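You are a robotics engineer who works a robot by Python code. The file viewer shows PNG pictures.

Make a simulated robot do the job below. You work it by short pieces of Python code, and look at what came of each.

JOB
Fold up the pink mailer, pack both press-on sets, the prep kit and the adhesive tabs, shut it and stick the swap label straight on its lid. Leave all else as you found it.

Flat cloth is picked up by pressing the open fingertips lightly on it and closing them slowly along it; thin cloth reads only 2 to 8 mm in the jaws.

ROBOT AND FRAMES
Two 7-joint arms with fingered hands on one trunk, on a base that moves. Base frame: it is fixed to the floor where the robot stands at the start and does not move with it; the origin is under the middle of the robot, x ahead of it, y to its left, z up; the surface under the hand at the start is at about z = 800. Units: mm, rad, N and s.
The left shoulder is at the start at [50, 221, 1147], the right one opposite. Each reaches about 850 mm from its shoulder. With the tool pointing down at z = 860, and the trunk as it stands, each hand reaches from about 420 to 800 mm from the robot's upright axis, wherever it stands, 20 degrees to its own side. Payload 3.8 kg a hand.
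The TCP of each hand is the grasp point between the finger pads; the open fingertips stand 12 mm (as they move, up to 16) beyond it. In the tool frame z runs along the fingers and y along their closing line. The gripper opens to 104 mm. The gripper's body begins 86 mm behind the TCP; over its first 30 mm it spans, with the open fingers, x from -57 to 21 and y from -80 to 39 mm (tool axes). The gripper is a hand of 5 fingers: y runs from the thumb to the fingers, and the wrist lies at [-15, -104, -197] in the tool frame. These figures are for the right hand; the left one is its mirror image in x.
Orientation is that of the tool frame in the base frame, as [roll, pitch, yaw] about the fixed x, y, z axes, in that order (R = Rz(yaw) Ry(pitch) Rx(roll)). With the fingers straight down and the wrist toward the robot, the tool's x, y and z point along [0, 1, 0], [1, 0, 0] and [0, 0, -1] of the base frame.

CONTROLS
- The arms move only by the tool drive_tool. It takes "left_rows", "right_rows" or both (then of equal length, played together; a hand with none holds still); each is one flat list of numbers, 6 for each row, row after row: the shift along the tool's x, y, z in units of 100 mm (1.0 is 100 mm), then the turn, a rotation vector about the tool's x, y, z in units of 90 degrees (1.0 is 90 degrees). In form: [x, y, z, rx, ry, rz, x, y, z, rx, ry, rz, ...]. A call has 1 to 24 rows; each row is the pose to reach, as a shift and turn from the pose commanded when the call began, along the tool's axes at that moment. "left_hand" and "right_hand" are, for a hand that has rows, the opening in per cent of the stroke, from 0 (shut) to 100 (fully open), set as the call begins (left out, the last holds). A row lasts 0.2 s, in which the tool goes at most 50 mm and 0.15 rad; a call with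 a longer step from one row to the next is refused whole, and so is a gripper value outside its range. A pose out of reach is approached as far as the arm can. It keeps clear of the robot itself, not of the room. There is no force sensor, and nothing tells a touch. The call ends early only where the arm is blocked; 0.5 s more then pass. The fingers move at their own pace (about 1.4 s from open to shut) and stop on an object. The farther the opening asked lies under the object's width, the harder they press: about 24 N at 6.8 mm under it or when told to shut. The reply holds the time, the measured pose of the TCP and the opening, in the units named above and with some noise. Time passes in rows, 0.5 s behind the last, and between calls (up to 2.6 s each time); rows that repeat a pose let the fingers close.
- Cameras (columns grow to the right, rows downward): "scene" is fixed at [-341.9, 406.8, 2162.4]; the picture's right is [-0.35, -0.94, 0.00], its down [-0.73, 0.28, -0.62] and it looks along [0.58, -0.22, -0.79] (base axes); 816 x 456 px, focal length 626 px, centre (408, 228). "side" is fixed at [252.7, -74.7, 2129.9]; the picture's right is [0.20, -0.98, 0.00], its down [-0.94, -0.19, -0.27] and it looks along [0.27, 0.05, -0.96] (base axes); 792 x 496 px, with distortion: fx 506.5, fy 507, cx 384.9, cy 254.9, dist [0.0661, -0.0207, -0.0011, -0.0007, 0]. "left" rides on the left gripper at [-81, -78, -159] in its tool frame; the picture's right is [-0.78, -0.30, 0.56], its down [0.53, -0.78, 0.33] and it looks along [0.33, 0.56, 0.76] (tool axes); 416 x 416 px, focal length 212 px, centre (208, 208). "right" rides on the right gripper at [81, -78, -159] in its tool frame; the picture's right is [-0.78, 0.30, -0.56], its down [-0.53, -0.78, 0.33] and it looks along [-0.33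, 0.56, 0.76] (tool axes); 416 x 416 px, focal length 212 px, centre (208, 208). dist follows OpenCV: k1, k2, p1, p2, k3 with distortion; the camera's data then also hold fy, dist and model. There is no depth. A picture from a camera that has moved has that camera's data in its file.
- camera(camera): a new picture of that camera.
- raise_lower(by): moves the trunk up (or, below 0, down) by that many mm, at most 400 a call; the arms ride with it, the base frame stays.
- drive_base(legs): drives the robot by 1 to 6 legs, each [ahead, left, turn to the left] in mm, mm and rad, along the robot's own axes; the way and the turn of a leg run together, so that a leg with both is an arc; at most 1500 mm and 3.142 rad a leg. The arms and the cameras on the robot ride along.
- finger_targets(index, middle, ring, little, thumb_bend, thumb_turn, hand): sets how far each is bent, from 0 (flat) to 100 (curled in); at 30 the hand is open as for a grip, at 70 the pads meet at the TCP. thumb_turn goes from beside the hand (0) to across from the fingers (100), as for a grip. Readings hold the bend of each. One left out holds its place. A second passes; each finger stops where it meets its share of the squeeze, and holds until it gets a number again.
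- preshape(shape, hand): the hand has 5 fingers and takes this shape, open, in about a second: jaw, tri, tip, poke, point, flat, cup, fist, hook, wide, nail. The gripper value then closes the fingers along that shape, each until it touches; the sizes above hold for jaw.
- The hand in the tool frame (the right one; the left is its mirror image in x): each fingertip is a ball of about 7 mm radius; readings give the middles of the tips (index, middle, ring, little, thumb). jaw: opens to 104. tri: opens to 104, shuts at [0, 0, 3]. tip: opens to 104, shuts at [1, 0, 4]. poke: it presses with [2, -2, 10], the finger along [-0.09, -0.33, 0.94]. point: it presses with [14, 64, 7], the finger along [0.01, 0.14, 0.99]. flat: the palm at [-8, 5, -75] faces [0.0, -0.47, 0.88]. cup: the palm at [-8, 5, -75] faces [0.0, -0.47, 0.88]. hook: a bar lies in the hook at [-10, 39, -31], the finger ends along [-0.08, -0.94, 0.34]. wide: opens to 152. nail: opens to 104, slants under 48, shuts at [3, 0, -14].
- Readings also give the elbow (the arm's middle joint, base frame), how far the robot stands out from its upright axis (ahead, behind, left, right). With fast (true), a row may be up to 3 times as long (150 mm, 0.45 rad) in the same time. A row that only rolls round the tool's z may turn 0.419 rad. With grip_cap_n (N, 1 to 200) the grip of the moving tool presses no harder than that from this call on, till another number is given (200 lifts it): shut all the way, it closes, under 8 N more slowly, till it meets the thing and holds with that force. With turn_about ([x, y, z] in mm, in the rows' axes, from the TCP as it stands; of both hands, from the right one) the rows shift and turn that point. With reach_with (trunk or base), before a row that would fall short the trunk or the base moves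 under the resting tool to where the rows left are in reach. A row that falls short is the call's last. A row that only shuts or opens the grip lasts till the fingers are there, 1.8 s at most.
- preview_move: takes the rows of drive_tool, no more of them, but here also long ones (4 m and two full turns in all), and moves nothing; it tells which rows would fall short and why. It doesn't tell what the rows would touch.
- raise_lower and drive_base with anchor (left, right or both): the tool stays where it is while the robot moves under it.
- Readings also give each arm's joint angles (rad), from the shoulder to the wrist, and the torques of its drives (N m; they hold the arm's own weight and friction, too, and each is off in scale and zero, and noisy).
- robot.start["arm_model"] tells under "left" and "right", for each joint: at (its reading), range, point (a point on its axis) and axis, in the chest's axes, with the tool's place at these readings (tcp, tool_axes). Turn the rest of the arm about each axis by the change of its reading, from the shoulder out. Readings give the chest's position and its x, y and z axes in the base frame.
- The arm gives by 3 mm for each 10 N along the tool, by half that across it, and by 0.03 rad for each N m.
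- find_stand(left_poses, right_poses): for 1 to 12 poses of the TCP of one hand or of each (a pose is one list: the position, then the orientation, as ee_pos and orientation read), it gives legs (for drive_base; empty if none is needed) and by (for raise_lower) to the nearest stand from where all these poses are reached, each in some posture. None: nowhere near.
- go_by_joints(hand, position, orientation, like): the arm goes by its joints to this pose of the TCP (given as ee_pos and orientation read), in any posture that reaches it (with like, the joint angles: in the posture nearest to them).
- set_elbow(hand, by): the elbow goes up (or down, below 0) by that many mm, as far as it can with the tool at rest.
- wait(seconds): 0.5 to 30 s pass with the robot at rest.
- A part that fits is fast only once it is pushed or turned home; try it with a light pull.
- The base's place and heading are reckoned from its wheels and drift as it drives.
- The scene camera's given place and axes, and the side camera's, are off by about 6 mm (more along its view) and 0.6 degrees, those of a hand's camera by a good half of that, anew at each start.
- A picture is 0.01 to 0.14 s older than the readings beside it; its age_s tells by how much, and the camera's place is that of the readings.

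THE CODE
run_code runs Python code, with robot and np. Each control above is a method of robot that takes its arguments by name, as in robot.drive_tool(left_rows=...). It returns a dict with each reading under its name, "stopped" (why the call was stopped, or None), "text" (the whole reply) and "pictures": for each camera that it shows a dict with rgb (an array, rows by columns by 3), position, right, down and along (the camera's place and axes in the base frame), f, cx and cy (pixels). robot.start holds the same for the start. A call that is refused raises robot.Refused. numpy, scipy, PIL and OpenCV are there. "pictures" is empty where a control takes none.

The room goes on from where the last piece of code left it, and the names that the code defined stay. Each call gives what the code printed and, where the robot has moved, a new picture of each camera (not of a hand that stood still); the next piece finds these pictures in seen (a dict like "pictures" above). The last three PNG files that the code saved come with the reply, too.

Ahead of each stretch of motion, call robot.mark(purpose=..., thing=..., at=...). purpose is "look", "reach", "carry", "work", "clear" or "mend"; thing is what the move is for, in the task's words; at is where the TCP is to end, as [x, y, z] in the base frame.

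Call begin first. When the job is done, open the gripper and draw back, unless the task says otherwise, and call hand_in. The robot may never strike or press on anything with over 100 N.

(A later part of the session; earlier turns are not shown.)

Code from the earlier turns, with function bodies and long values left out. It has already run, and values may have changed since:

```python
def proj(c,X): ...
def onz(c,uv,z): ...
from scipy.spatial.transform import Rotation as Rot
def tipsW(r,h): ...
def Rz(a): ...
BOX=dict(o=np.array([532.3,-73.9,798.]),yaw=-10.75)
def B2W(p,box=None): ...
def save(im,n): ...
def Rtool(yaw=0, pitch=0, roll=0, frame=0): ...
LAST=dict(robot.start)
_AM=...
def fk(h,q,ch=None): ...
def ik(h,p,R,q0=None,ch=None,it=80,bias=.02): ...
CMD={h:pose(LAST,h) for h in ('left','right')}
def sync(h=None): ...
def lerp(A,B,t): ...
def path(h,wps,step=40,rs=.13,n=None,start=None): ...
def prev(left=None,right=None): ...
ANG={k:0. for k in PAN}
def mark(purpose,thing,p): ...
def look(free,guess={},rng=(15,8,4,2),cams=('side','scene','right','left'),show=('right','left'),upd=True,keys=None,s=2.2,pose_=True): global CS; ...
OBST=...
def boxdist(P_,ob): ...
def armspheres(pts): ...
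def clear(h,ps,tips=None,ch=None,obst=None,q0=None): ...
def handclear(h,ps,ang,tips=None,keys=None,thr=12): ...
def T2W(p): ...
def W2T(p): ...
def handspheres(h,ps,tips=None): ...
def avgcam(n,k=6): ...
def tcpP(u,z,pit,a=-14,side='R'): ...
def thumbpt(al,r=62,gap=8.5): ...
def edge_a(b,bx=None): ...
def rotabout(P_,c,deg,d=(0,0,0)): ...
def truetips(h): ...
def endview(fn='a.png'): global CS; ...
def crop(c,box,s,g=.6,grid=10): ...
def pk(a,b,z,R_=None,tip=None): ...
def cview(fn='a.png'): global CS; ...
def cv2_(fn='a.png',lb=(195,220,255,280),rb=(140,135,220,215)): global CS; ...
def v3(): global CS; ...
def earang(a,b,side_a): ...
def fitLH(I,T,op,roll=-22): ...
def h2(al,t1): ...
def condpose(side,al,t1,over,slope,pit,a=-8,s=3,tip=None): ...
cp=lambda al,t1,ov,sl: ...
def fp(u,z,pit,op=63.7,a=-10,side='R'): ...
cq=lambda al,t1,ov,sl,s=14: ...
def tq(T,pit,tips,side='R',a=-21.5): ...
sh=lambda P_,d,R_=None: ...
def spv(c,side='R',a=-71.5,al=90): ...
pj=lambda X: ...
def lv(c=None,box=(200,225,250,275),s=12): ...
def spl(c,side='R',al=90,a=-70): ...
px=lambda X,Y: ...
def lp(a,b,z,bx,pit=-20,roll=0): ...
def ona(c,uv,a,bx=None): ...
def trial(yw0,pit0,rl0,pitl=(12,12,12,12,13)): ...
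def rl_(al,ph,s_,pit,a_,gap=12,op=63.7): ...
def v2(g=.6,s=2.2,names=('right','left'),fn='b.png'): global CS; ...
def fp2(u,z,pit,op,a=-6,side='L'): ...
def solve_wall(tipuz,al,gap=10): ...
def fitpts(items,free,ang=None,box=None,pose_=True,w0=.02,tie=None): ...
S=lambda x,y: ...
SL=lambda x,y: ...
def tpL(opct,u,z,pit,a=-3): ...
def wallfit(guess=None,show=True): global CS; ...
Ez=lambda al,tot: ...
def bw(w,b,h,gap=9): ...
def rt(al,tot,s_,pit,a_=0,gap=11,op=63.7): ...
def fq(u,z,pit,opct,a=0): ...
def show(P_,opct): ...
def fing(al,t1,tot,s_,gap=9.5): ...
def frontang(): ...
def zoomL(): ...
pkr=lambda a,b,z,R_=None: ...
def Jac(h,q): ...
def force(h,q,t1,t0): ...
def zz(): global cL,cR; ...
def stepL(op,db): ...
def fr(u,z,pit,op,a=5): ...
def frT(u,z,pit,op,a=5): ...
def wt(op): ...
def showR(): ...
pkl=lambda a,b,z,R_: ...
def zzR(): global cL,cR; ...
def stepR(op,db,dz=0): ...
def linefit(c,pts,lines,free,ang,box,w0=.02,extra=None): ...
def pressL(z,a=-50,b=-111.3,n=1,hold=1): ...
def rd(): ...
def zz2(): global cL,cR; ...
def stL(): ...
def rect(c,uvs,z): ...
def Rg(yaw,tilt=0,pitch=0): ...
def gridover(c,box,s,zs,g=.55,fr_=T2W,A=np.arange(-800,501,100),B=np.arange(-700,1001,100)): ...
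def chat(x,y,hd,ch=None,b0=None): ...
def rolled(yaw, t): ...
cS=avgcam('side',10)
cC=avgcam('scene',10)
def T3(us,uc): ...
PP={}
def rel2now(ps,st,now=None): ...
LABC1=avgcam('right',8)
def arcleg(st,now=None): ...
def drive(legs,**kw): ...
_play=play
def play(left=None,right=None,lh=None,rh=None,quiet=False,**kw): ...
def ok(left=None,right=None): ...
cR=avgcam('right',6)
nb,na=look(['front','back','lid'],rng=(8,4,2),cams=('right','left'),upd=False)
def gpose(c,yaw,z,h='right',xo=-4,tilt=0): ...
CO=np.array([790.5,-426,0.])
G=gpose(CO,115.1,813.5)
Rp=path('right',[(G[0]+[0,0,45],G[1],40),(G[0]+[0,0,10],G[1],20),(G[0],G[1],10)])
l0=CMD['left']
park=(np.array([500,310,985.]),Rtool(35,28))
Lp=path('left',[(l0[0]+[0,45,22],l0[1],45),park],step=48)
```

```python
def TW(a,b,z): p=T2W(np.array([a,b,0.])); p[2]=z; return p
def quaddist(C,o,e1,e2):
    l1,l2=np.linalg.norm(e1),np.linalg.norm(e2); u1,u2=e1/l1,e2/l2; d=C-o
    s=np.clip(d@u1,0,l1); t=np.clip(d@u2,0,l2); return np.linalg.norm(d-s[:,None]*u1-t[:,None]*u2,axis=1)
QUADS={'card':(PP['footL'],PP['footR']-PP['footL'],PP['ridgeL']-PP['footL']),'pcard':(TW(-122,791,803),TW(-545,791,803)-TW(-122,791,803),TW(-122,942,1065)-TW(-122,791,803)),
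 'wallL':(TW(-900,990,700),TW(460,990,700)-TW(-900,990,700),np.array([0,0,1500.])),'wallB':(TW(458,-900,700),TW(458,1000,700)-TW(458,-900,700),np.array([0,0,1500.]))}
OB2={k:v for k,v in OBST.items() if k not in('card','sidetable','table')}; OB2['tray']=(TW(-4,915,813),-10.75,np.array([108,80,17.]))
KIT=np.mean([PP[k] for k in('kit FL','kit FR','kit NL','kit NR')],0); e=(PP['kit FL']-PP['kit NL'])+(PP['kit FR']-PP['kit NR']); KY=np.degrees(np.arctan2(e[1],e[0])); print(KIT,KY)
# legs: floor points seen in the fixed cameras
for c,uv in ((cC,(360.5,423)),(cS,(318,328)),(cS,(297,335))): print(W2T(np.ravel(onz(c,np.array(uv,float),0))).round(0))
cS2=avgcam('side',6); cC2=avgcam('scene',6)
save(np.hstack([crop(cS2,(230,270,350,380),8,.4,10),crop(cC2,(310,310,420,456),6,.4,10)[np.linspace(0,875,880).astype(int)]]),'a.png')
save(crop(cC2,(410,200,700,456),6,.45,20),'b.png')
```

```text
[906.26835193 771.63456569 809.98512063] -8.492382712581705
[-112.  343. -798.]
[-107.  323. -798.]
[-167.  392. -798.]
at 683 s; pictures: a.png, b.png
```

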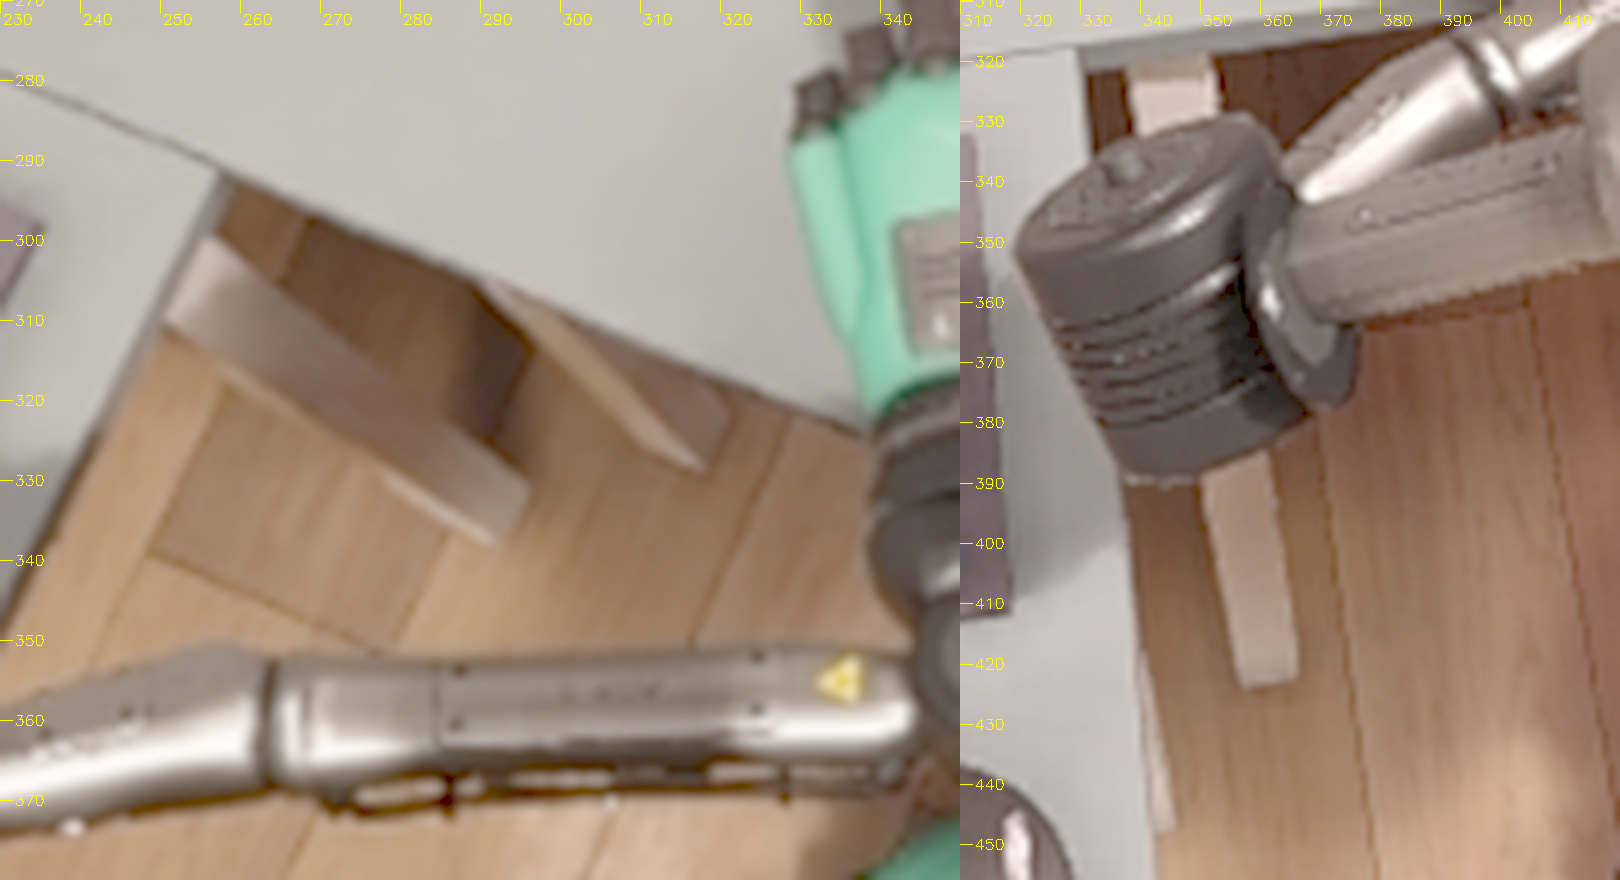

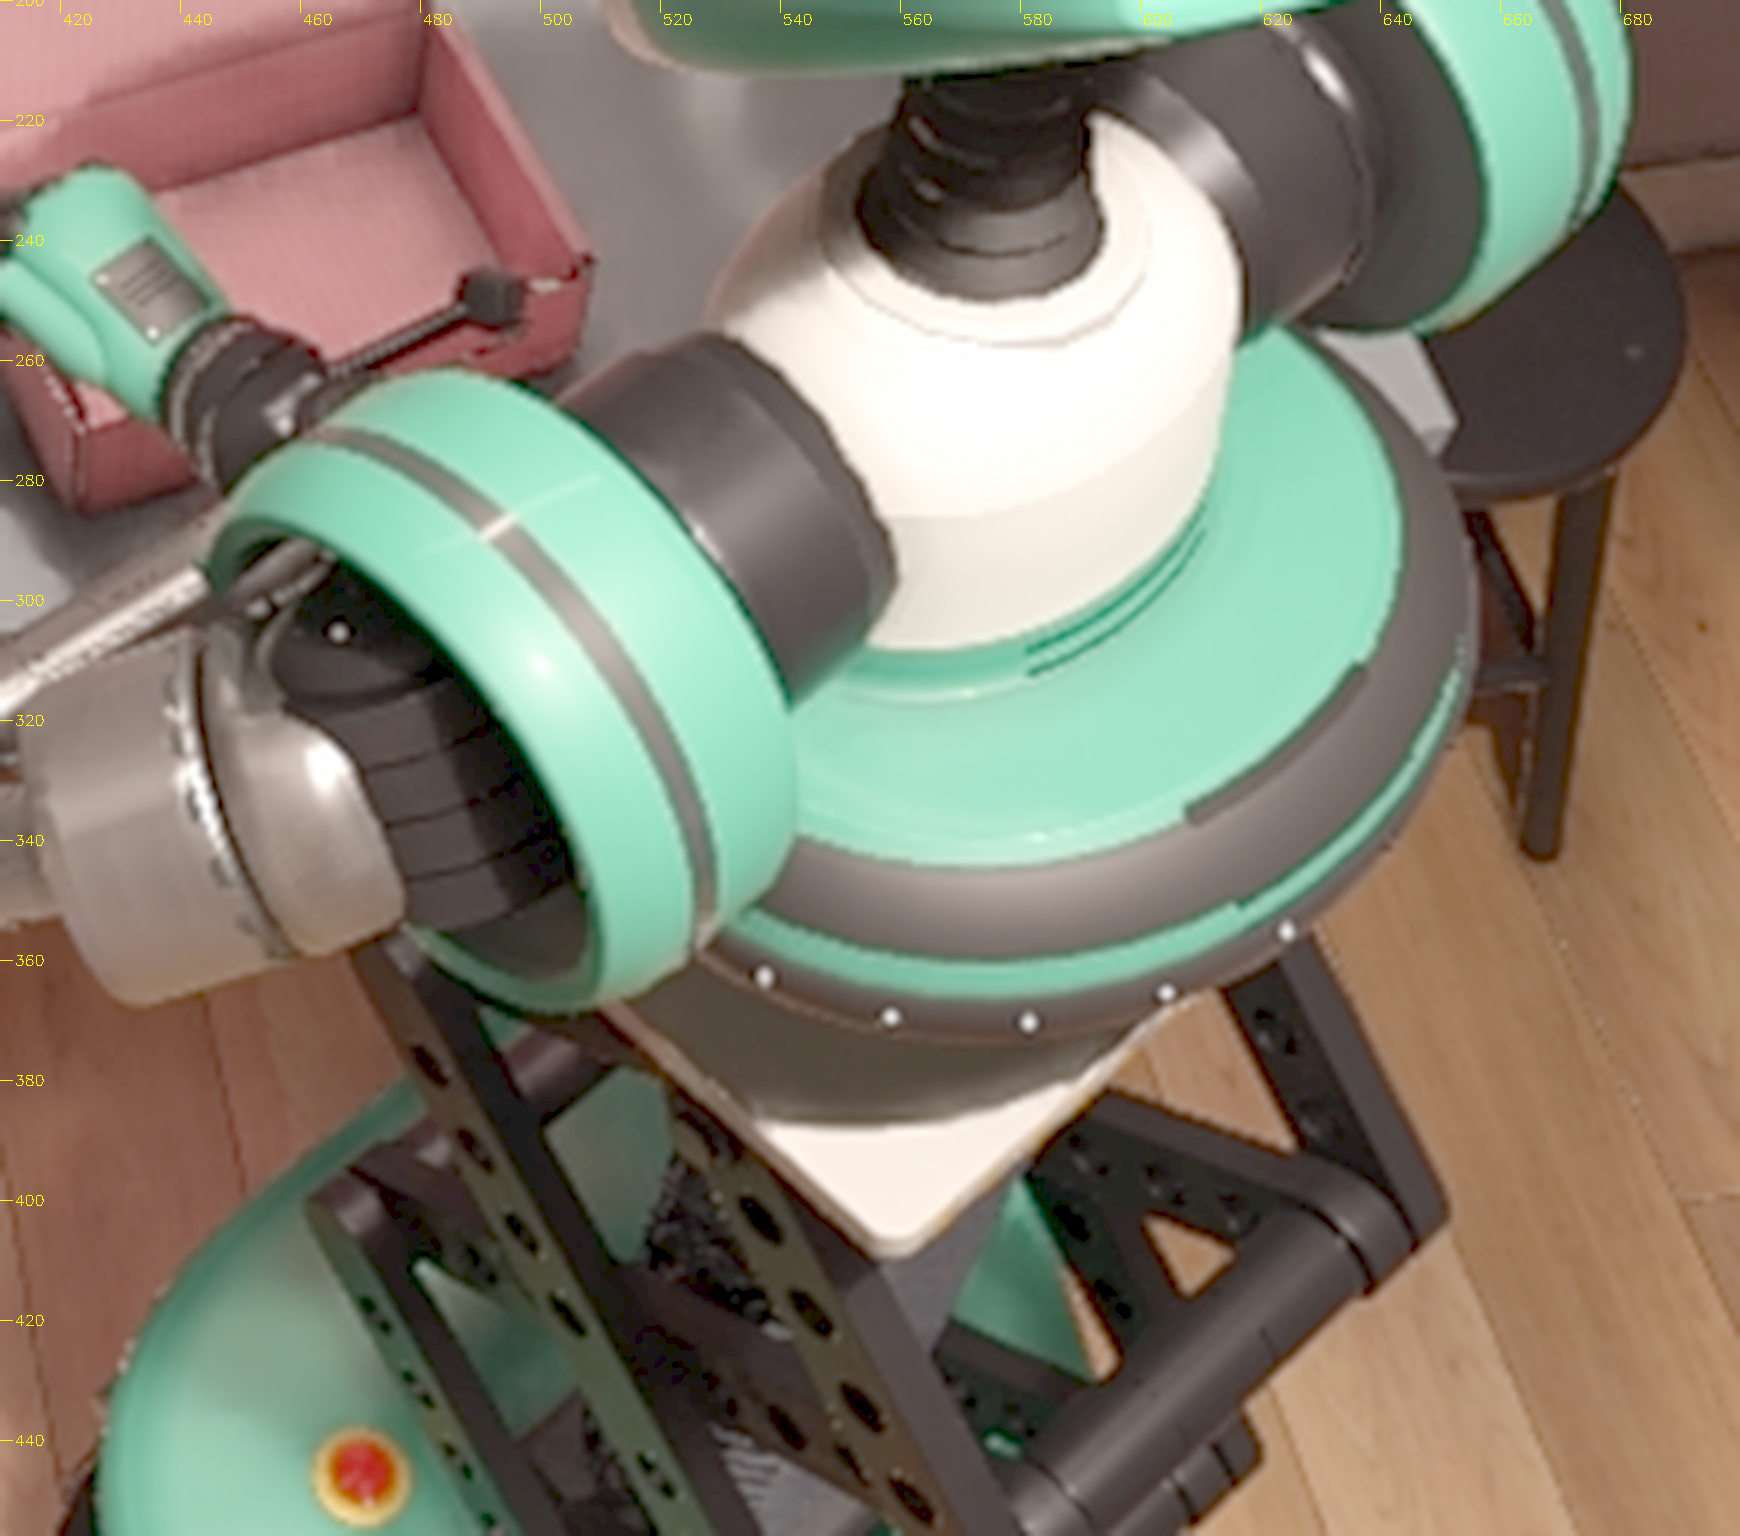

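```python
def loc(P_,b=(171,-153,17.9)): return Rz(-b[2])@(P_-np.array([b[0],b[1],0]))
for nm,uv in (('platform RL',(560,407)),('platform left edge',(512,367)),('platform rear edge',(605,367)),('rear bar right end',(648,402)),('rear bar mid',(610,428)),('front low joint L',(463,400)),('barrel bottom rear',(560,387)),('barrel right',(656,300)),('estop',(470,445)),('base L',(426,440))):
    print(nm,[loc(np.ravel(onz(cC2,np.array(uv,float),z))).round(0).astype(int).tolist() for z in (250,450,600,700,800,850,900,1000)])
```

```text
platform RL [[-2, -161, 250], [-34, -72, 450], [-58, -5, 600], [-75, 40, 700], [-91, 84, 800], [-99, 106, 850], [-107, 129, 900], [-123, 173, 1000]]
platform left edge [[191, -138, 250], [138, -52, 450], [99, 13, 600], [72, 57, 700], [46, 100, 800], [33, 122, 850], [20, 144, 900], [-6, 187, 1000]]
platform rear edge [[0, -377, 250], [-32, -266, 450], [-57, -182, 600], [-73, -126, 700], [-89, -70, 800], [-98, -42, 850], [-106, -14, 900], [-122, 42, 1000]]
rear bar right end [[-164, -391, 250], [-179, -278, 450], [-191, -193, 600], [-199, -136, 700], [-206, -80, 800], [-210, -51, 850], [-214, -23, 900], [-222, 34, 1000]]
rear bar mid [[-144, -232, 250], [-162, -135, 450], [-175, -63, 600], [-184, -15, 700], [-192, 34, 800], [-197, 58, 850], [-201, 82, 900], [-210, 130, 1000]]
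front low joint L [[206, 63, 250], [152, 129, 450], [111, 178, 600], [84, 211, 700], [57, 243, 800], [44, 260, 850], [30, 276, 900], [3, 309, 1000]]
barrel bottom rear [[44, -210, 250], [7, -116, 450], [-21, -45, 600], [-39, 2, 700], [-58, 49, 800], [-67, 73, 850], [-77, 96, 900], [-95, 143, 1000]]
barrel right [[58, -716, 250], [19, -569, 450], [-10, -459, 600], [-29, -385, 700], [-48, -311, 800], [-58, -274, 850], [-68, -237, 900], [-87, -164, 1000]]
estop [[86, 141, 250], [44, 199, 450], [13, 242, 600], [-8, 270, 700], [-29, 299, 800], [-39, 313, 850], [-49, 328, 900], [-70, 357, 1000]]
base L [[181, 236, 250], [129, 284, 450], [91, 319, 600], [65, 343, 700], [39, 367, 800], [26, 379, 850], [13, 390, 900], [-12, 414, 1000]]
at 683 s; pictures: none, as the robot has not moved
```

```python
from scipy.optimize import minimize
LEGS=[TW(-92,343,0),TW(-165,410,0),TW(-99,-432,0)]
_f=np.array([(237,0),(237,140),(218,200),(160,300),(60,303)]); _f=np.vstack([_f,_f[::-1]*[-1,1]]); FOOT=np.vstack([_f,_f[::-1]*[1,-1]])
def polyd(P_,poly):
    A=poly; B=np.roll(poly,-1,0); e=B-A; L=(e**2).sum(1)+1e-9; t=np.clip(((P_-A)*e).sum(1)/L,0,1); d=np.linalg.norm(A+e*t[:,None]-P_,axis=1).min()
    ins=((e[:,0]*(P_-A)[:,1]-e[:,1]*(P_-A)[:,0])>=-1e-6).all(); return -d if ins else d
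def baseclear(x,y,hd):
    R=Rz(hd); legs=min(polyd(((L-[x,y,0])@R)[:2],FOOT)-25 for L in LEGS)
    C=W2T(np.array([[160,145,0],[160,-145,0],[-220,145,0],[-220,-145,0]])@R.T+[x,y,0])
    return legs,min((-143-C[:,0]).min(),(375-C[:,1]).min())
def tipsL(op): # left hand, tri shape, opening in mm
    L=op/2+7.5; return np.array([[-6,L,4],[11,L,4],[27,-5,-52],[38,-8,-60],[0,-L-1,3]])
def armclear(h,q,ch,tips,det=False,extra=None):
    p,R,pts,_=fk(h,q,ch); C1,r1=handspheres(h,(p,R),tips); C2,r2=armspheres(pts); C=np.vstack([C1,C2,pts[5:7]]); r=np.r_[r1,r2,45,45]
    if extra is not None: C=np.vstack([C,p+extra@R.T]); r=np.r_[r,np.full(len(extra),6)]
    out={k:quaddist(C,*v)-r for k,v in QUADS.items()}; out.update({k:boxdist(C,v)-r for k,v in OB2.items()})
    return {k:(round(v.min()),int(v.argmin())) for k,v in out.items() if v.min()<70} if det else min(v.min() for v in out.values())
def kitpose(t,off,z=813.5):
    R=Rtool(KY+90,0,0)@Rot.from_euler('y',-t,degrees=True).as_matrix()
    return np.r_[KIT[:2],z]-Rz(KY)@np.array([off,0,0]),R
print(kitpose(40,0)[1]@np.array([15,-104,-197]))
rgL=_AM['left']['rg']
def solveK(x0,t_fix=None,off=20,dzc=0):
    def parts(x):
        ch=chat(x[0]*100,x[1]*100,x[2]*50); ch=(ch[0]+[0,0,dzc],ch[1]); q=x[3:10]; p,R,pts,_=fk('left',q,ch); P_,R_=kitpose(x[10]*50,off)
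        return ch,q,np.r_[(p-P_)/100,Rot.from_matrix(R@R_.T).as_rotvec()]
    def cons(x):
        ch,q,_=parts(x); lg,bd=baseclear(x[0]*100,x[1]*100,x[2]*50)
        return np.array([armclear('left',q,ch,tipsL(70))-x[11]*100,lg-10-x[11]*100,bd-x[11]*100])/100
    bn=[(None,None)]*3+[(a+.15,b-.15) for a,b in rgL]+[(t_fix/50,t_fix/50) if t_fix is not None else (0,1.1),(-1,1)]; bn[6]=(.6,2.3)
    s=minimize(lambda x:-x[11],x0,method='SLSQP',bounds=bn,constraints=[dict(type='eq',fun=lambda x:parts(x)[2]),dict(type='ineq',fun=cons)],options=dict(maxiter=120))
    x=s.x; ch,q,e=parts(x); pts=fk('left',q,ch)[2]
    print('m',round(x[11]*100),'e',np.abs(e).max().round(3),'base',(x[:3]*[100,100,50]).round(0),'T',W2T(np.r_[x[:2]*100,0])[:2].round(0),'tilt',round(x[10]*50),'q',q.round(2),'sh',W2T(pts[1]).round(0),'el',W2T(pts[3]).round(0),'wr',W2T(pts[5]).round(0),np.round(baseclear(*(x[:3]*[100,100,50]))),armclear('left',q,ch,tipsL(70),True)); return x
SOL=[]
for hd in (-35,-10,15):
    b=TW(-450,170,0); ch=chat(b[0],b[1],hd); q=ik('left',*kitpose(45,20),q0=[1,.8,-.5,1,0,-.5,0],ch=ch,it=100)[0]
    SOL.append(solveK(np.r_[b[:2]/100,hd/50,q,.9,0]))
```

```text
[-151.9639157   -82.46244352  141.26894115]
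m -2 e 0.0 base [142. 161. -33.] T [-427.  158.] tilt 39 q [-0.23  1.2   0.37  0.73  0.75 -0.51  1.71] sh [-295.  344.  350.] el [-196.  602.  252.] wr [ 58. 790. 159.] [ 8. -2.] {'card': (-2, 50), 'wallL': (40, 18), 'tray': (-2, 37)}
m -10 e 0.0 base [128. 218. -11.] T [-452.  212.] tilt 43 q [ 1.37  0.3   1.77  0.63 -1.17 -0.32  0.67] sh [-402.  434.  350.] el [-148.  547.  255.] wr [ 48. 790. 149.] [40. 18.] {'card': (-10, 51), 'wallL': (40, 18), 'tray': (-7, 37)}
m -10 e 0.0 base [175. 214.  -2.] T [-405.  216.] tilt 39 q [ 1.46  0.09  1.83  0.75 -1.31 -0.34  0.61] sh [-391.  443.  350.] el [-125.  541.  271.] wr [ 59. 790. 160.] [  8. -10.] {'card': (-10, 51), 'wallL': (40, 18), 'tray': (-1, 8)}
at 683 s; pictures: none, as the robot has not moved
```

```python
OB2['tray']=(TW(-4,915,811),-10.75,np.array([108,80,14.]))
def armspheres(pts):
    sh,el,wr=pts[1],pts[3],pts[5]; ts=np.linspace(.15,.9,16); C=[el]+[el+(wr-el)*t for t in ts]+[sh+(el-sh)*t for t in (.4,.6,.8)]
    return np.array(C),np.array([58]+list(np.interp(ts,[.15,.35,.45,.9],[32,30,25,25]))+[50,42,40])
def kitpose(t,off,dy=0,z=813.5):
    R=Rtool(KY+90+dy,0,0)@Rot.from_euler('y',-t,degrees=True).as_matrix()
    return np.r_[KIT[:2],z]-Rz(KY)@np.array([off,0,0]),R
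def solveK(x0,offmax=30,dymax=12,dzmin=-200):
    def parts(x):
        ch=chat(x[0]*100,x[1]*100,x[2]*50); ch=(ch[0]+[0,0,x[14]*100],ch[1]); q=x[3:10]; p,R,pts,_=fk('left',q,ch); P_,R_=kitpose(x[10]*50,x[12]*100,x[13]*50)
        return ch,q,np.r_[(p-P_)/100,Rot.from_matrix(R@R_.T).as_rotvec()]
    def cons(x):
        ch,q,_=parts(x); lg,bd=baseclear(x[0]*100,x[1]*100,x[2]*50)
        p,R,pts,_=fk('left',q,ch); C1,r1=handspheres('left',(p,R),tipsL(70)); C2,r2=armspheres(pts); C=np.vstack([C1,C2,pts[5:7]]); r=np.r_[r1,r2,45,45]
        o=[quaddist(C,*QUADS[k])-r for k in('card','pcard')]+[boxdist(C,OB2[k])-r+(15 if k=='tray' else 0) for k in('tray','display')]
        return np.r_[np.concatenate(o),lg,bd]/100-x[11]
    bn=[(None,None)]*3+[(a+.15,b-.15) for a,b in rgL]+[(0,1.1),(-1,1),(0,offmax/100),(-dymax/50,dymax/50),(dzmin/100,0)]; bn[6]=(.55,2.3)
    s=minimize(lambda x:-x[11],x0,method='SLSQP',bounds=bn,constraints=[dict(type='eq',fun=lambda x:parts(x)[2]),dict(type='ineq',fun=cons)],options=dict(maxiter=200))
    x=s.x; ch,q,e=parts(x); pts=fk('left',q,ch)[2]
    print('m',round(x[11]*100),'e',np.abs(e).max().round(3),'base',(x[:3]*[100,100,50]).round(0),'T',W2T(np.r_[x[:2]*100,0])[:2].round(0),'tilt,off,dy,dz',(x[[10,12,13,14]]*[50,100,50,100]).round(0),'q',q.round(2),'\n   sh',W2T(pts[1]).round(0),'el',W2T(pts[3]).round(0),'wr',W2T(pts[5]).round(0),np.round(baseclear(*(x[:3]*[100,100,50]))),armclear('left',q,ch,tipsL(70),True)); return x
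SOL2=[]
for hd,q0 in ((-35,SOL[0][3:10]),(-15,SOL[0][3:10]),(-50,SOL[0][3:10]),(-10,[1.3,.9,-1.2,.8,1.5,-1,0])):
  for dzm in (0,-200):
    b=TW(-450,180,0); ch=chat(b[0],b[1],hd); q=ik('left',*kitpose(40,30),q0=q0,ch=ch,it=100)[0]
    SOL2.append(solveK(np.r_[b[:2]/100,hd/50,q,.8,0,.3,0,dzm/200],dzmin=dzm))
```

```text
m 16 e 0.0 base [155. 141. -33.] T [-410.  141.] tilt,off,dy,dz [ 40.  30. -12.   0.] q [-0.33  1.23  0.4   0.59  1.53 -0.36  0.88] 
   sh [-279.  327.  350.] el [-187.  591.  260.] wr [ 27. 820. 158.] [16. 16.] {'card': (16, 56), 'wallL': (28, 8), 'tray': (1, 8)}
m 37 e 0.0 base [133. 198. -11.] T [-443.  193.] tilt,off,dy,dz [  38.    0.  -12. -200.] q [ 1.57  1.04 -1.17  0.62  1.01 -0.82  1.29] 
   sh [-393.  415.  150.] el [-222.  653.  137.] wr [ 61. 820. 162.] [37. 37.] {'card': (37, 55), 'wallL': (27, 8), 'display': (51, 62), 'palm': (54, 45), 'tray': (22, 9)}
m 27 e 0.0 base [142. 206. -11.] T [-436.  203.] tilt,off,dy,dz [ 32.  27. -12.   0.] q [ 1.12  0.98 -1.04  0.58  0.91 -0.57  1.43] 
   sh [-386.  425.  350.] el [-223.  652.  260.] wr [ 49. 816. 174.] [27. 27.] {'card': (27, 56), 'wallL': (29, 8), 'tray': (12, 44)}
m 37 e 0.0 base [133. 198. -11.] T [-443.  193.] tilt,off,dy,dz [  38.    0.  -12. -200.] q [ 1.57  1.04 -1.17  0.62  1.01 -0.82  1.29] 
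   sh [-393.  415.  150.] el [-222.  653.  137.] wr [ 61. 820. 162.] [37. 37.] {'card': (37, 54), 'wallL': (27, 8), 'display': (51, 62), 'palm': (54, 45), 'tray': (22, 9)}
m 16 e 0.0 base [153. 143. -33.] T [-413.  142.] tilt,off,dy,dz [ 40.  30. -12.   0.] q [-0.29  1.24  0.35  0.57  1.54 -0.36  0.88] 
   sh [-283.  329.  350.] el [-187.  591.  260.] wr [ 27. 820. 158.] [16. 16.] {'card': (16, 56), 'wallL': (28, 8), 'tray': (1, 8)}
m 34 e 0.0 base [136. 200. -11.] T [-441.  196.] tilt,off,dy,dz [  37.    6.  -12. -200.] q [-1.    2.12  0.67  0.72  1.72 -0.58  1.42] 
   sh [-391.  418.  150.] el [-227.  656.  200.] wr [ 57. 820. 163.] [34. 34.] {'card': (34, 55), 'wallL': (28, 8), 'tray': (19, 37)}
m 27 e 0.0 base [142. 206. -11.] T [-436.  203.] tilt,off,dy,dz [ 32.  27. -12.   0.] q [ 1.12  0.98 -1.04  0.58  0.91 -0.57  1.43] 
   sh [-386.  425.  350.] el [-223.  652.  260.] wr [ 49. 816. 174.] [27. 27.] {'card': (27, 56), 'wallL': (29, 8), 'tray': (12, 44)}
m 37 e 0.0 base [133. 198. -11.] T [-443.  193.] tilt,off,dy,dz [  38.    0.  -12. -200.] q [ 1.57  1.04 -1.17  0.62  1.01 -0.82  1.29] 
   sh [-393.  415.  150.] el [-222.  653.  137.] wr [ 61. 820. 162.] [37. 37.] {'card': (37, 55), 'wallL': (27, 8), 'display': (51, 62), 'palm': (54, 45), 'tray': (22, 9)}
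at 683 s; pictures: none, as the robot has not moved
```

```python
WO={'left':np.array([15,-104,-197.]),'right':np.array([-15,-104,-197.])}
def shoulder(h): return fk(h,LAST[h+'_joint angles'])[2][1]
def wristpath(h,A,B,n,bulge=0,zb=0,ez=1.):
    s=shoulder(h); wa=A[0]+A[1]@WO[h]-s; wb=B[0]+B[1]@WO[h]-s; out=[]
    ra,rb=np.hypot(*wa[:2]),np.hypot(*wb[:2]); aa,ab=np.arctan2(wa[1],wa[0]),np.arctan2(wb[1],wb[0])
    for t in np.linspace(0,1,n+1)[1:]:
        r=ra+(rb-ra)*t+bulge*np.sin(np.pi*t); an=aa+(ab-aa)*t; z=wa[2]+(wb[2]-wa[2])*(1-(1-t)**ez)+zb*np.sin(np.pi*t); R=lerp(A,B,t)[1]
        out.append((s+[r*np.cos(an),r*np.sin(an),z]-R@WO[h],R))
    return out
def rel(p,R,b=None):
    b=np.array(LAST['robot x, y, heading'] if b is None else b,float); Q=Rz(np.degrees(b[2])); return (np.array([b[0],b[1],0])+Q@np.array(p,float),Q@R)
park=rel((330,480,1000),Rtool(60,0)); l0=CMD['left']
w=[(l0[0]+[8,22,12],lerp(l0,(l0[0],Rtool(18,0)),.2)[1]),(np.array([545,150,930.]),Rtool(22,12)),(np.array([500,280,965.]),Rtool(42,0)),park]
Lp=path('left',w,step=46,rs=.14)
for p in Lp: print(p[0].round(0),round(np.linalg.norm(p[0]+p[1]@WO['left']-shoulder('left'))),handclear('left',p,ANG,thr=20))
o=clear('left',Lp); t=prev(Lp,Rp)
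```

```text
[537.  92. 911.] 239 {}
[541. 118. 919.] 241 {}
[544. 144. 928.] 257 {}
[534. 182. 939.] 265 {}
[519. 224. 950.] 274 {}
[505. 266. 961.] 292 {}
[477. 299. 970.] 289 {}
[441. 327. 977.] 279 {}
[406. 355. 985.] 275 {}
[371. 383. 992.] 275 {}
[ 335.  411. 1000.] 282 {}
left n 11 ikerr 26.8 q [ 1.37  2.04 -1.12  2.4   1.14 -1.48  1.47] elbow [ -29.  304. 1196.] min elbow z 1040 {}
left hand would fall short: row 1, 2, 3, 4, 5, 6, 7, 8, 9, 10, 11 (row 1: joint 4 at its end (1 is at the shoulder); short by 27.0 mm and 0.14 rad; another posture of the arm reaches the last pose; with reach_with the robot looks for a place from which the rows are in reach)
at 683 s; pictures: scene, side
```

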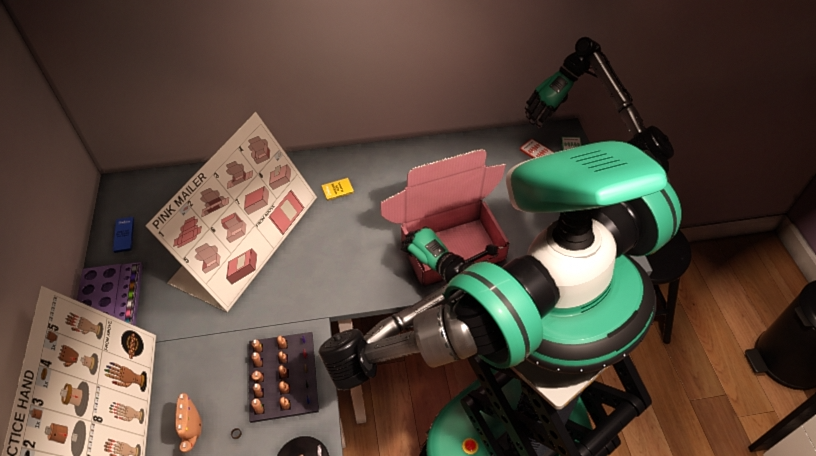

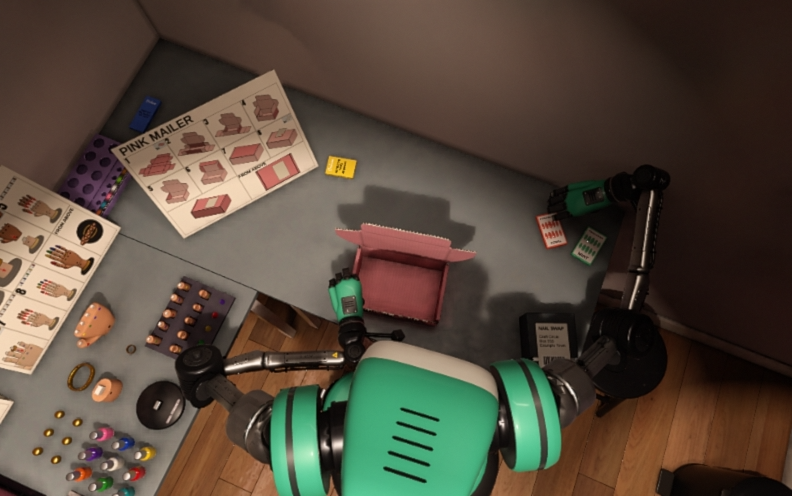

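```python
def jpath(h,qs,step=46,rs=.135,ch=None):
    qs=[np.array(LAST[h+'_joint angles'],float)]+[np.array(q,float) for q in qs]; D=[]
    for a,b in zip(qs[:-1],qs[1:]): D+=[fk(h,a+(b-a)*t,ch)[:2] for t in np.linspace(0,1,30)[1:]]
    p0,R0=fk(h,qs[0],ch)[:2]; dp=CMD[h][0]-p0; n=len(D)
    return path(h,[(p+dp*(1-(i+1)/n),R) for i,(p,R) in enumerate(D)],step=step,rs=rs)
q0=np.array(LAST['left_joint angles'])
park=rel((340,510,1000),Rtool(55,0))
qa=ik('left',np.array([560,150,925.]),Rtool(15,12),q0=q0,it=100); print(qa[0].round(2),qa[1:3])
qb=ik('left',*park,q0=qa[0],it=100); print(qb[0].round(2),qb[1:3],qb[3][3].round(0))
Lp=jpath('left',[qa[0],qb[0]])
for p in Lp: print(p[0].round(0),handclear('left',p,ANG,thr=20))
o=clear('left',Lp); print([round(x[0][3],2) for x in o]); t=prev(Lp,Rp)
```

```text
[ 1.18  1.17 -1.23  2.42  0.53 -1.29  1.24] (np.float64(2.3437142008433856e-13), np.float64(1.8381212723166556e-14))
[ 1.2   2.11 -1.03  2.31  1.19 -1.27  1.34] (np.float64(3.06111178766429e-13), np.float64(5.4924290945826434e-14)) [ -33.  293. 1224.]
[541.  93. 890.] {'outL': (11.3, 18), 'spL': (11.3, 18), 'inL': (16.6, 18)}
[550. 117. 889.] {}
[556. 137. 900.] {}
[559. 151. 925.] {}
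[546. 192. 922.] {}
[529. 232. 923.] {}
[509. 270. 926.] {}
[486. 307. 932.] {}
[460. 340. 940.] {}
[432. 371. 951.] {}
[401. 399. 965.] {}
[369. 423. 981.] {}
[ 335.  442. 1000.] {}
left n 13 ikerr 0.0 q [ 1.4   2.06 -1.17  2.31  1.14 -1.36  1.3 ] elbow [ -35.  300. 1194.] min elbow z 1029 {}
[np.float64(2.49), np.float64(2.47), np.float64(2.45), np.float64(2.42), np.float64(2.41), np.float64(2.4), np.float64(2.39), np.float64(2.37), np.float64(2.36), np.float64(2.35), np.float64(2.33), np.float64(2.32), np.float64(2.31)]
every row is in reach
at 683 s; pictures: scene, side
```

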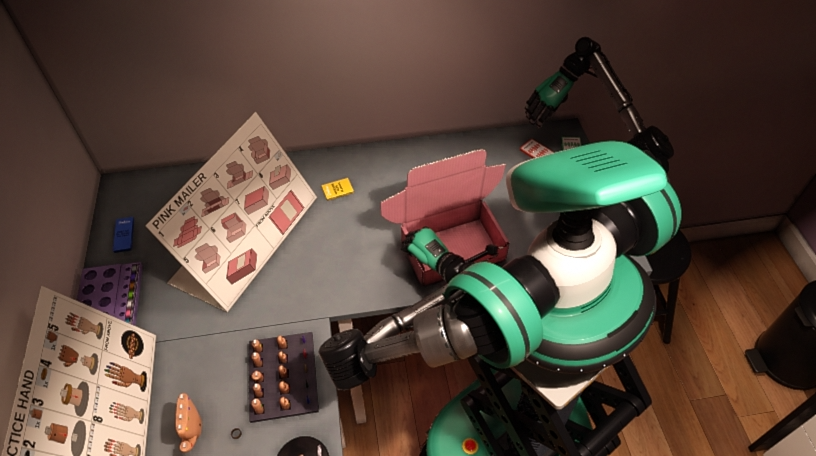

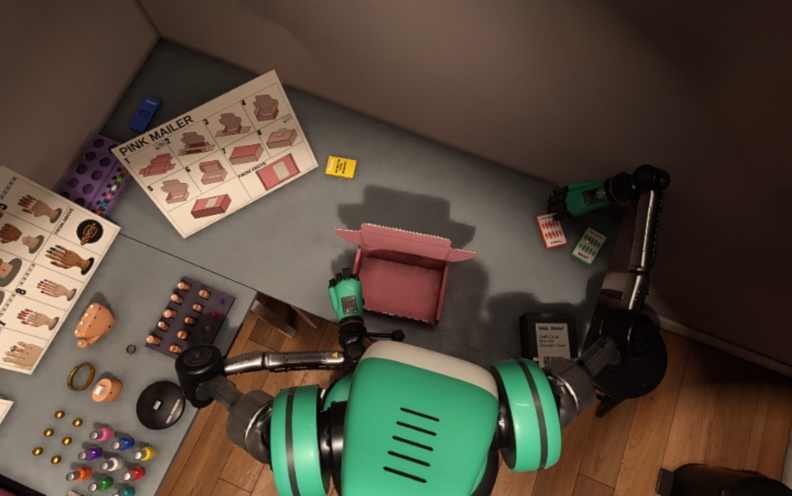

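```python
Rp=path('right',[(G[0]+[0,0,45],G[1],40),(G[0]+[0,0,10],G[1],20),(G[0],G[1],7)],n=13)
mark('reach','coral press-on set',G); play(left=Lp,right=Rp,rh=52)
print((tipsW(LAST,'right')-[0,0,798]).round(1))
cR=avgcam('right',4); save(crop(cR,(110,150,290,330),8,.5,10),'b.png')
```

```text
["left joints allow a turn about the tool's z of: [2.793, -0.873]", "right joints allow a turn about the tool's z of: [3.491, -1.047]"]
left box [-207.5  489.1  203.7] err(box ax) [-2.9  3.1  1.7] rot [-0.  -0.4  0. ] open 0.0 q [ 1.4   2.07 -1.16  2.3   1.15 -1.35  1.29] tq [1.44, 4.53, 5.1, -0.09, -0.9, -0.12, 0.22]
   tips box [[-205.1, 488.5, 200.1], [-218.1, 488.1, 250.8], [-234.0, 489.4, 259.1], [-246.5, 493.0, 264.3], [-203.3, 483.8, 244.8]] bend [71.0, 93.0, 95.0, 96.0, 100.0, 100.0]
right box [ 233.8 -388.7   15.2] err(box ax) [-0.3  2.  -0.3] rot [-0.1 -0.1  0.1] open 78.4 q [ 0.96  0.86 -0.44  0.8   1.48 -1.84 -1.94] tq [11.95, 8.58, 5.51, 4.07, 0.77, -0.33, -0.05]
   tips box [[209.3, -348.6, 11.3], [224.6, -341.3, 11.5], [239.8, -335.2, 14.9], [252.9, -327.5, 29.2], [252.8, -431.7, 12.1]] bend [40.0, 39.0, 40.0, 40.0, 40.0, 99.0]
[[ 761.4 -385.9   11.3]
 [ 776.6 -378.4   11.5]
 [ 791.7 -372.1   14.9]
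 [ 804.7 -364.1   29.2]
 [ 806.1 -468.4   12.1]]
at 686 s; pictures: scene, right, left, side, b.png
```

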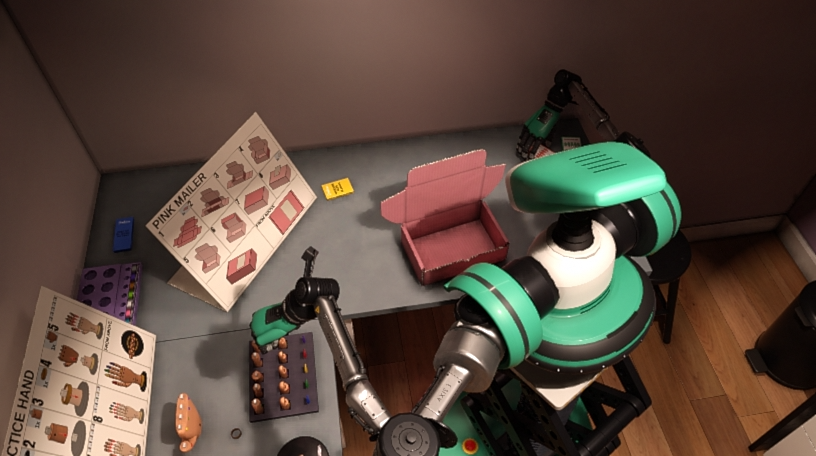

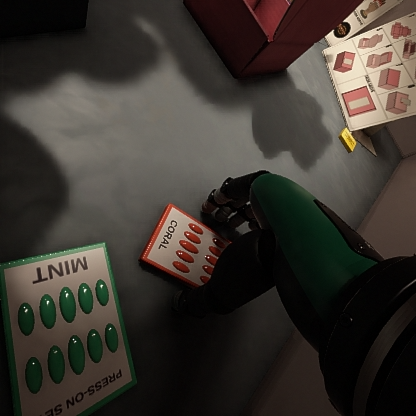

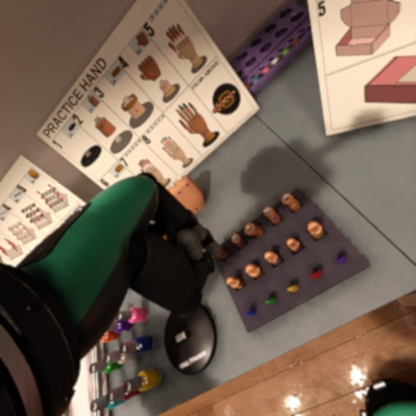

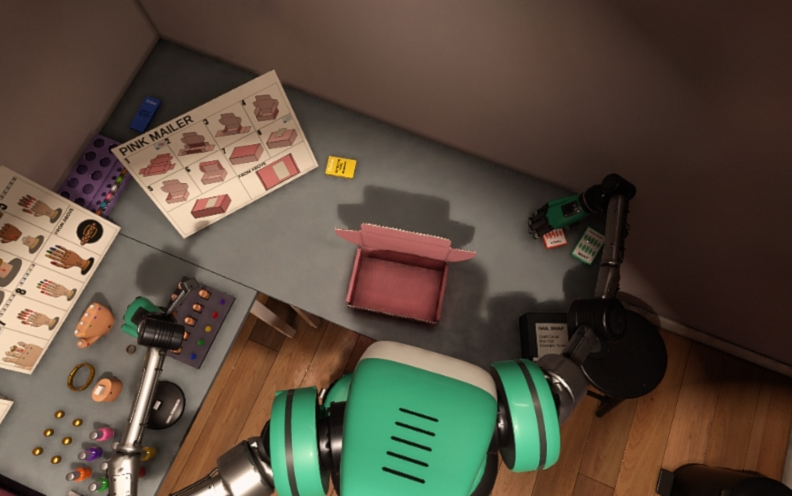

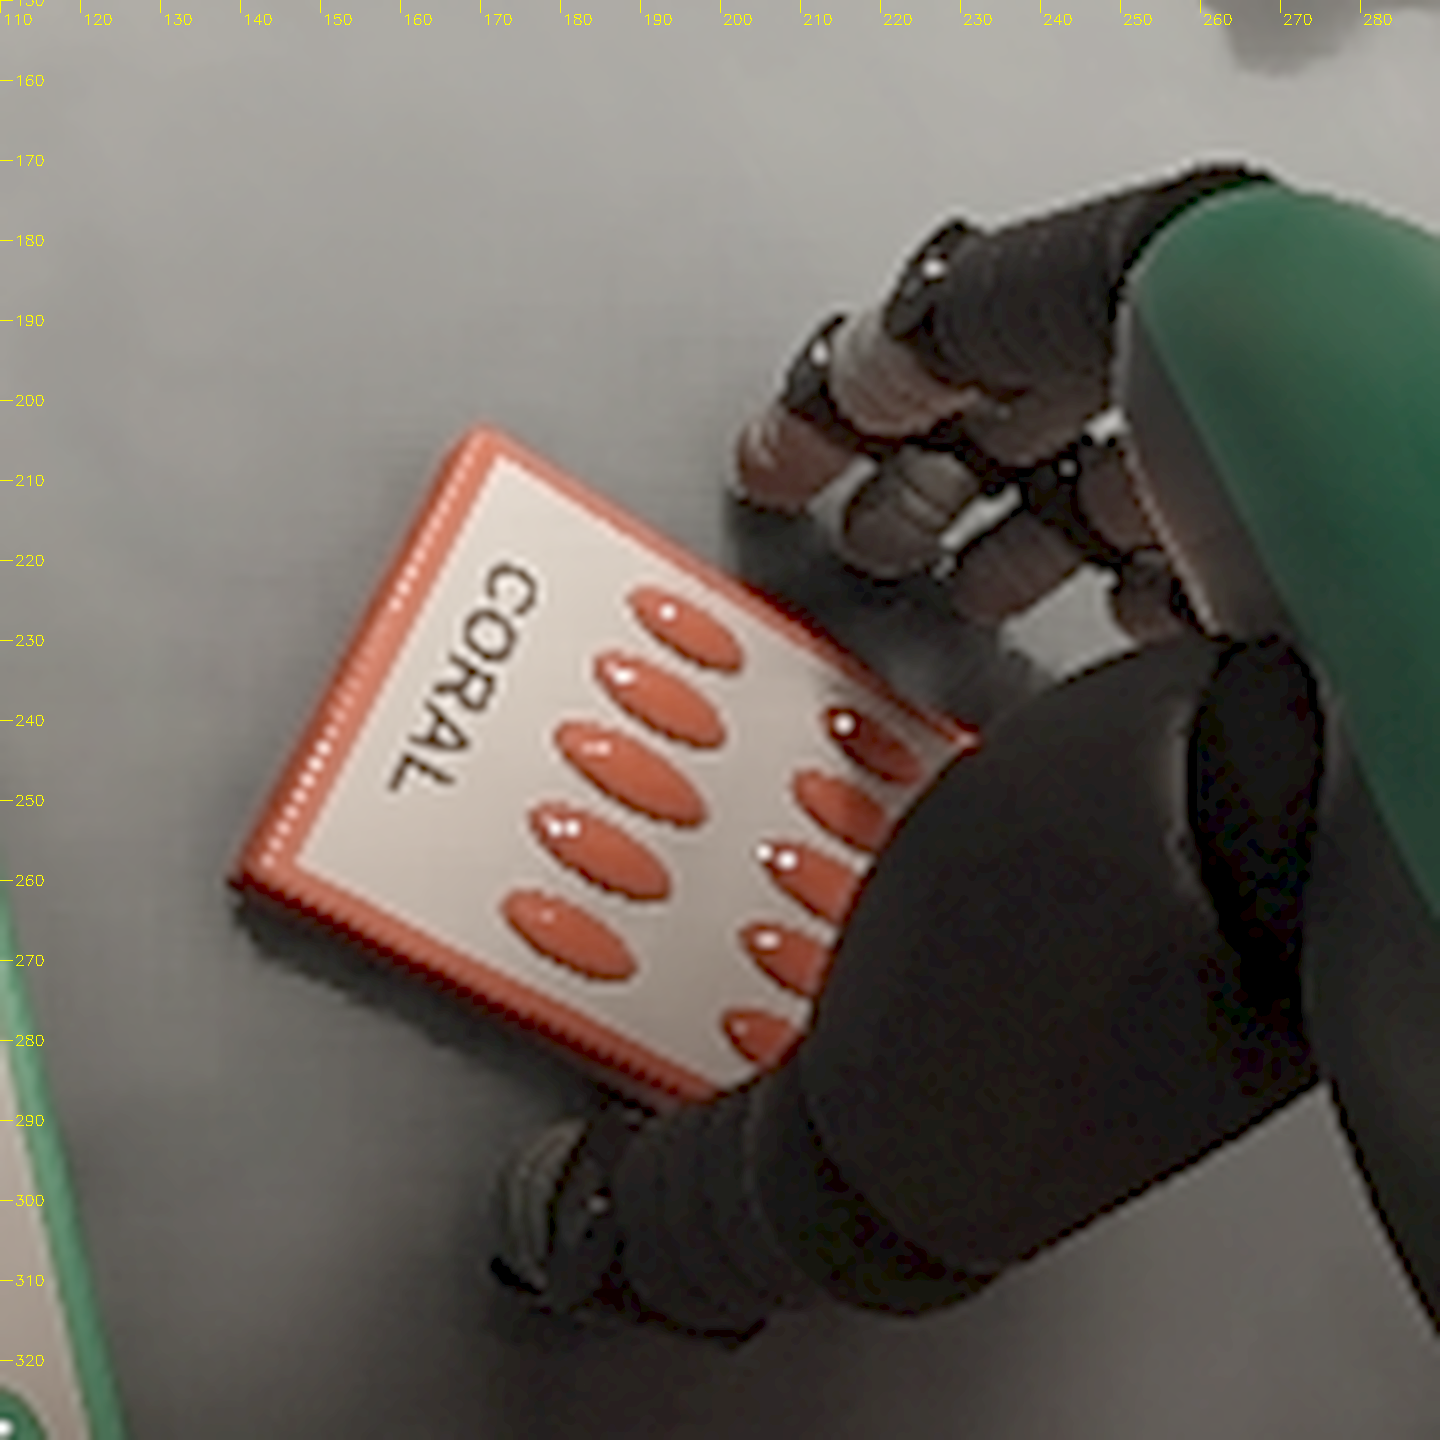

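```python
P=(G[0]+[0,0,-1],G[1])
play(right=[P]*5,rh=0,grip_cap_n=10); print(LAST['right_fingertips'])
mark('carry','coral press-on set',B2W(np.array([8,-42,17.])))
play(right=[(G[0]+[0,0,z],G[1]) for z in (7,18,35)]); print(LAST['right_fingertips'])
cR=avgcam('right',4); save(crop(cR,(110,150,290,330),8,.5,10),'b.png')
```

```text
["right joints allow a turn about the tool's z of: [3.491, -1.047]"]
right box [ 234.  -389.9   14.9] err(box ax) [-0.2  0.8  0.4] rot [-0.1 -0.1  0.1] open 54.0 q [ 0.96  0.86 -0.44  0.79  1.48 -1.84 -1.94] tq [11.87, 7.88, 5.38, 4.04, 0.78, -0.3, -0.02]
   tips box [[215.1, -362.0, 10.6], [230.5, -354.5, 11.2], [246.8, -349.2, 13.6], [259.6, -344.5, 26.9], [247.7, -423.6, 12.5]] bend [50.0, 50.0, 51.0, 54.0, 49.0, 99.0]
[[5.7, 33.3, 4.2], [-11.4, 33.7, 3.7], [-28.5, 31.8, 1.3], [-42.1, 30.8, -12.0], [1.4, -36.3, 2.5]]
["right joints allow a turn about the tool's z of: [4.538, -1.047]"]
right box [ 234.4 -389.3   49.4] err(box ax) [ 0.2  1.4 -1.1] rot [-0.1 -0.1  0. ] open 50.4 q [ 0.98  0.88 -0.42  0.86  1.5  -1.89 -1.87] tq [11.93, 7.5, 5.84, 4.14, 0.83, -0.24, -0.04]
   tips box [[214.0, -361.3, 44.9], [231.5, -355.7, 45.9], [248.1, -350.6, 49.6], [260.7, -344.8, 61.2], [249.0, -420.7, 46.5]] bend [49.0, 52.0, 53.0, 55.0, 52.0, 100.0]
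[[7.1, 34.0, 4.4], [-11.2, 31.9, 3.5], [-28.4, 29.7, -0.2], [-42.3, 29.8, -11.8], [-0.4, -34.6, 3.0]]
at 688 s; pictures: scene, right, side, b.png
```

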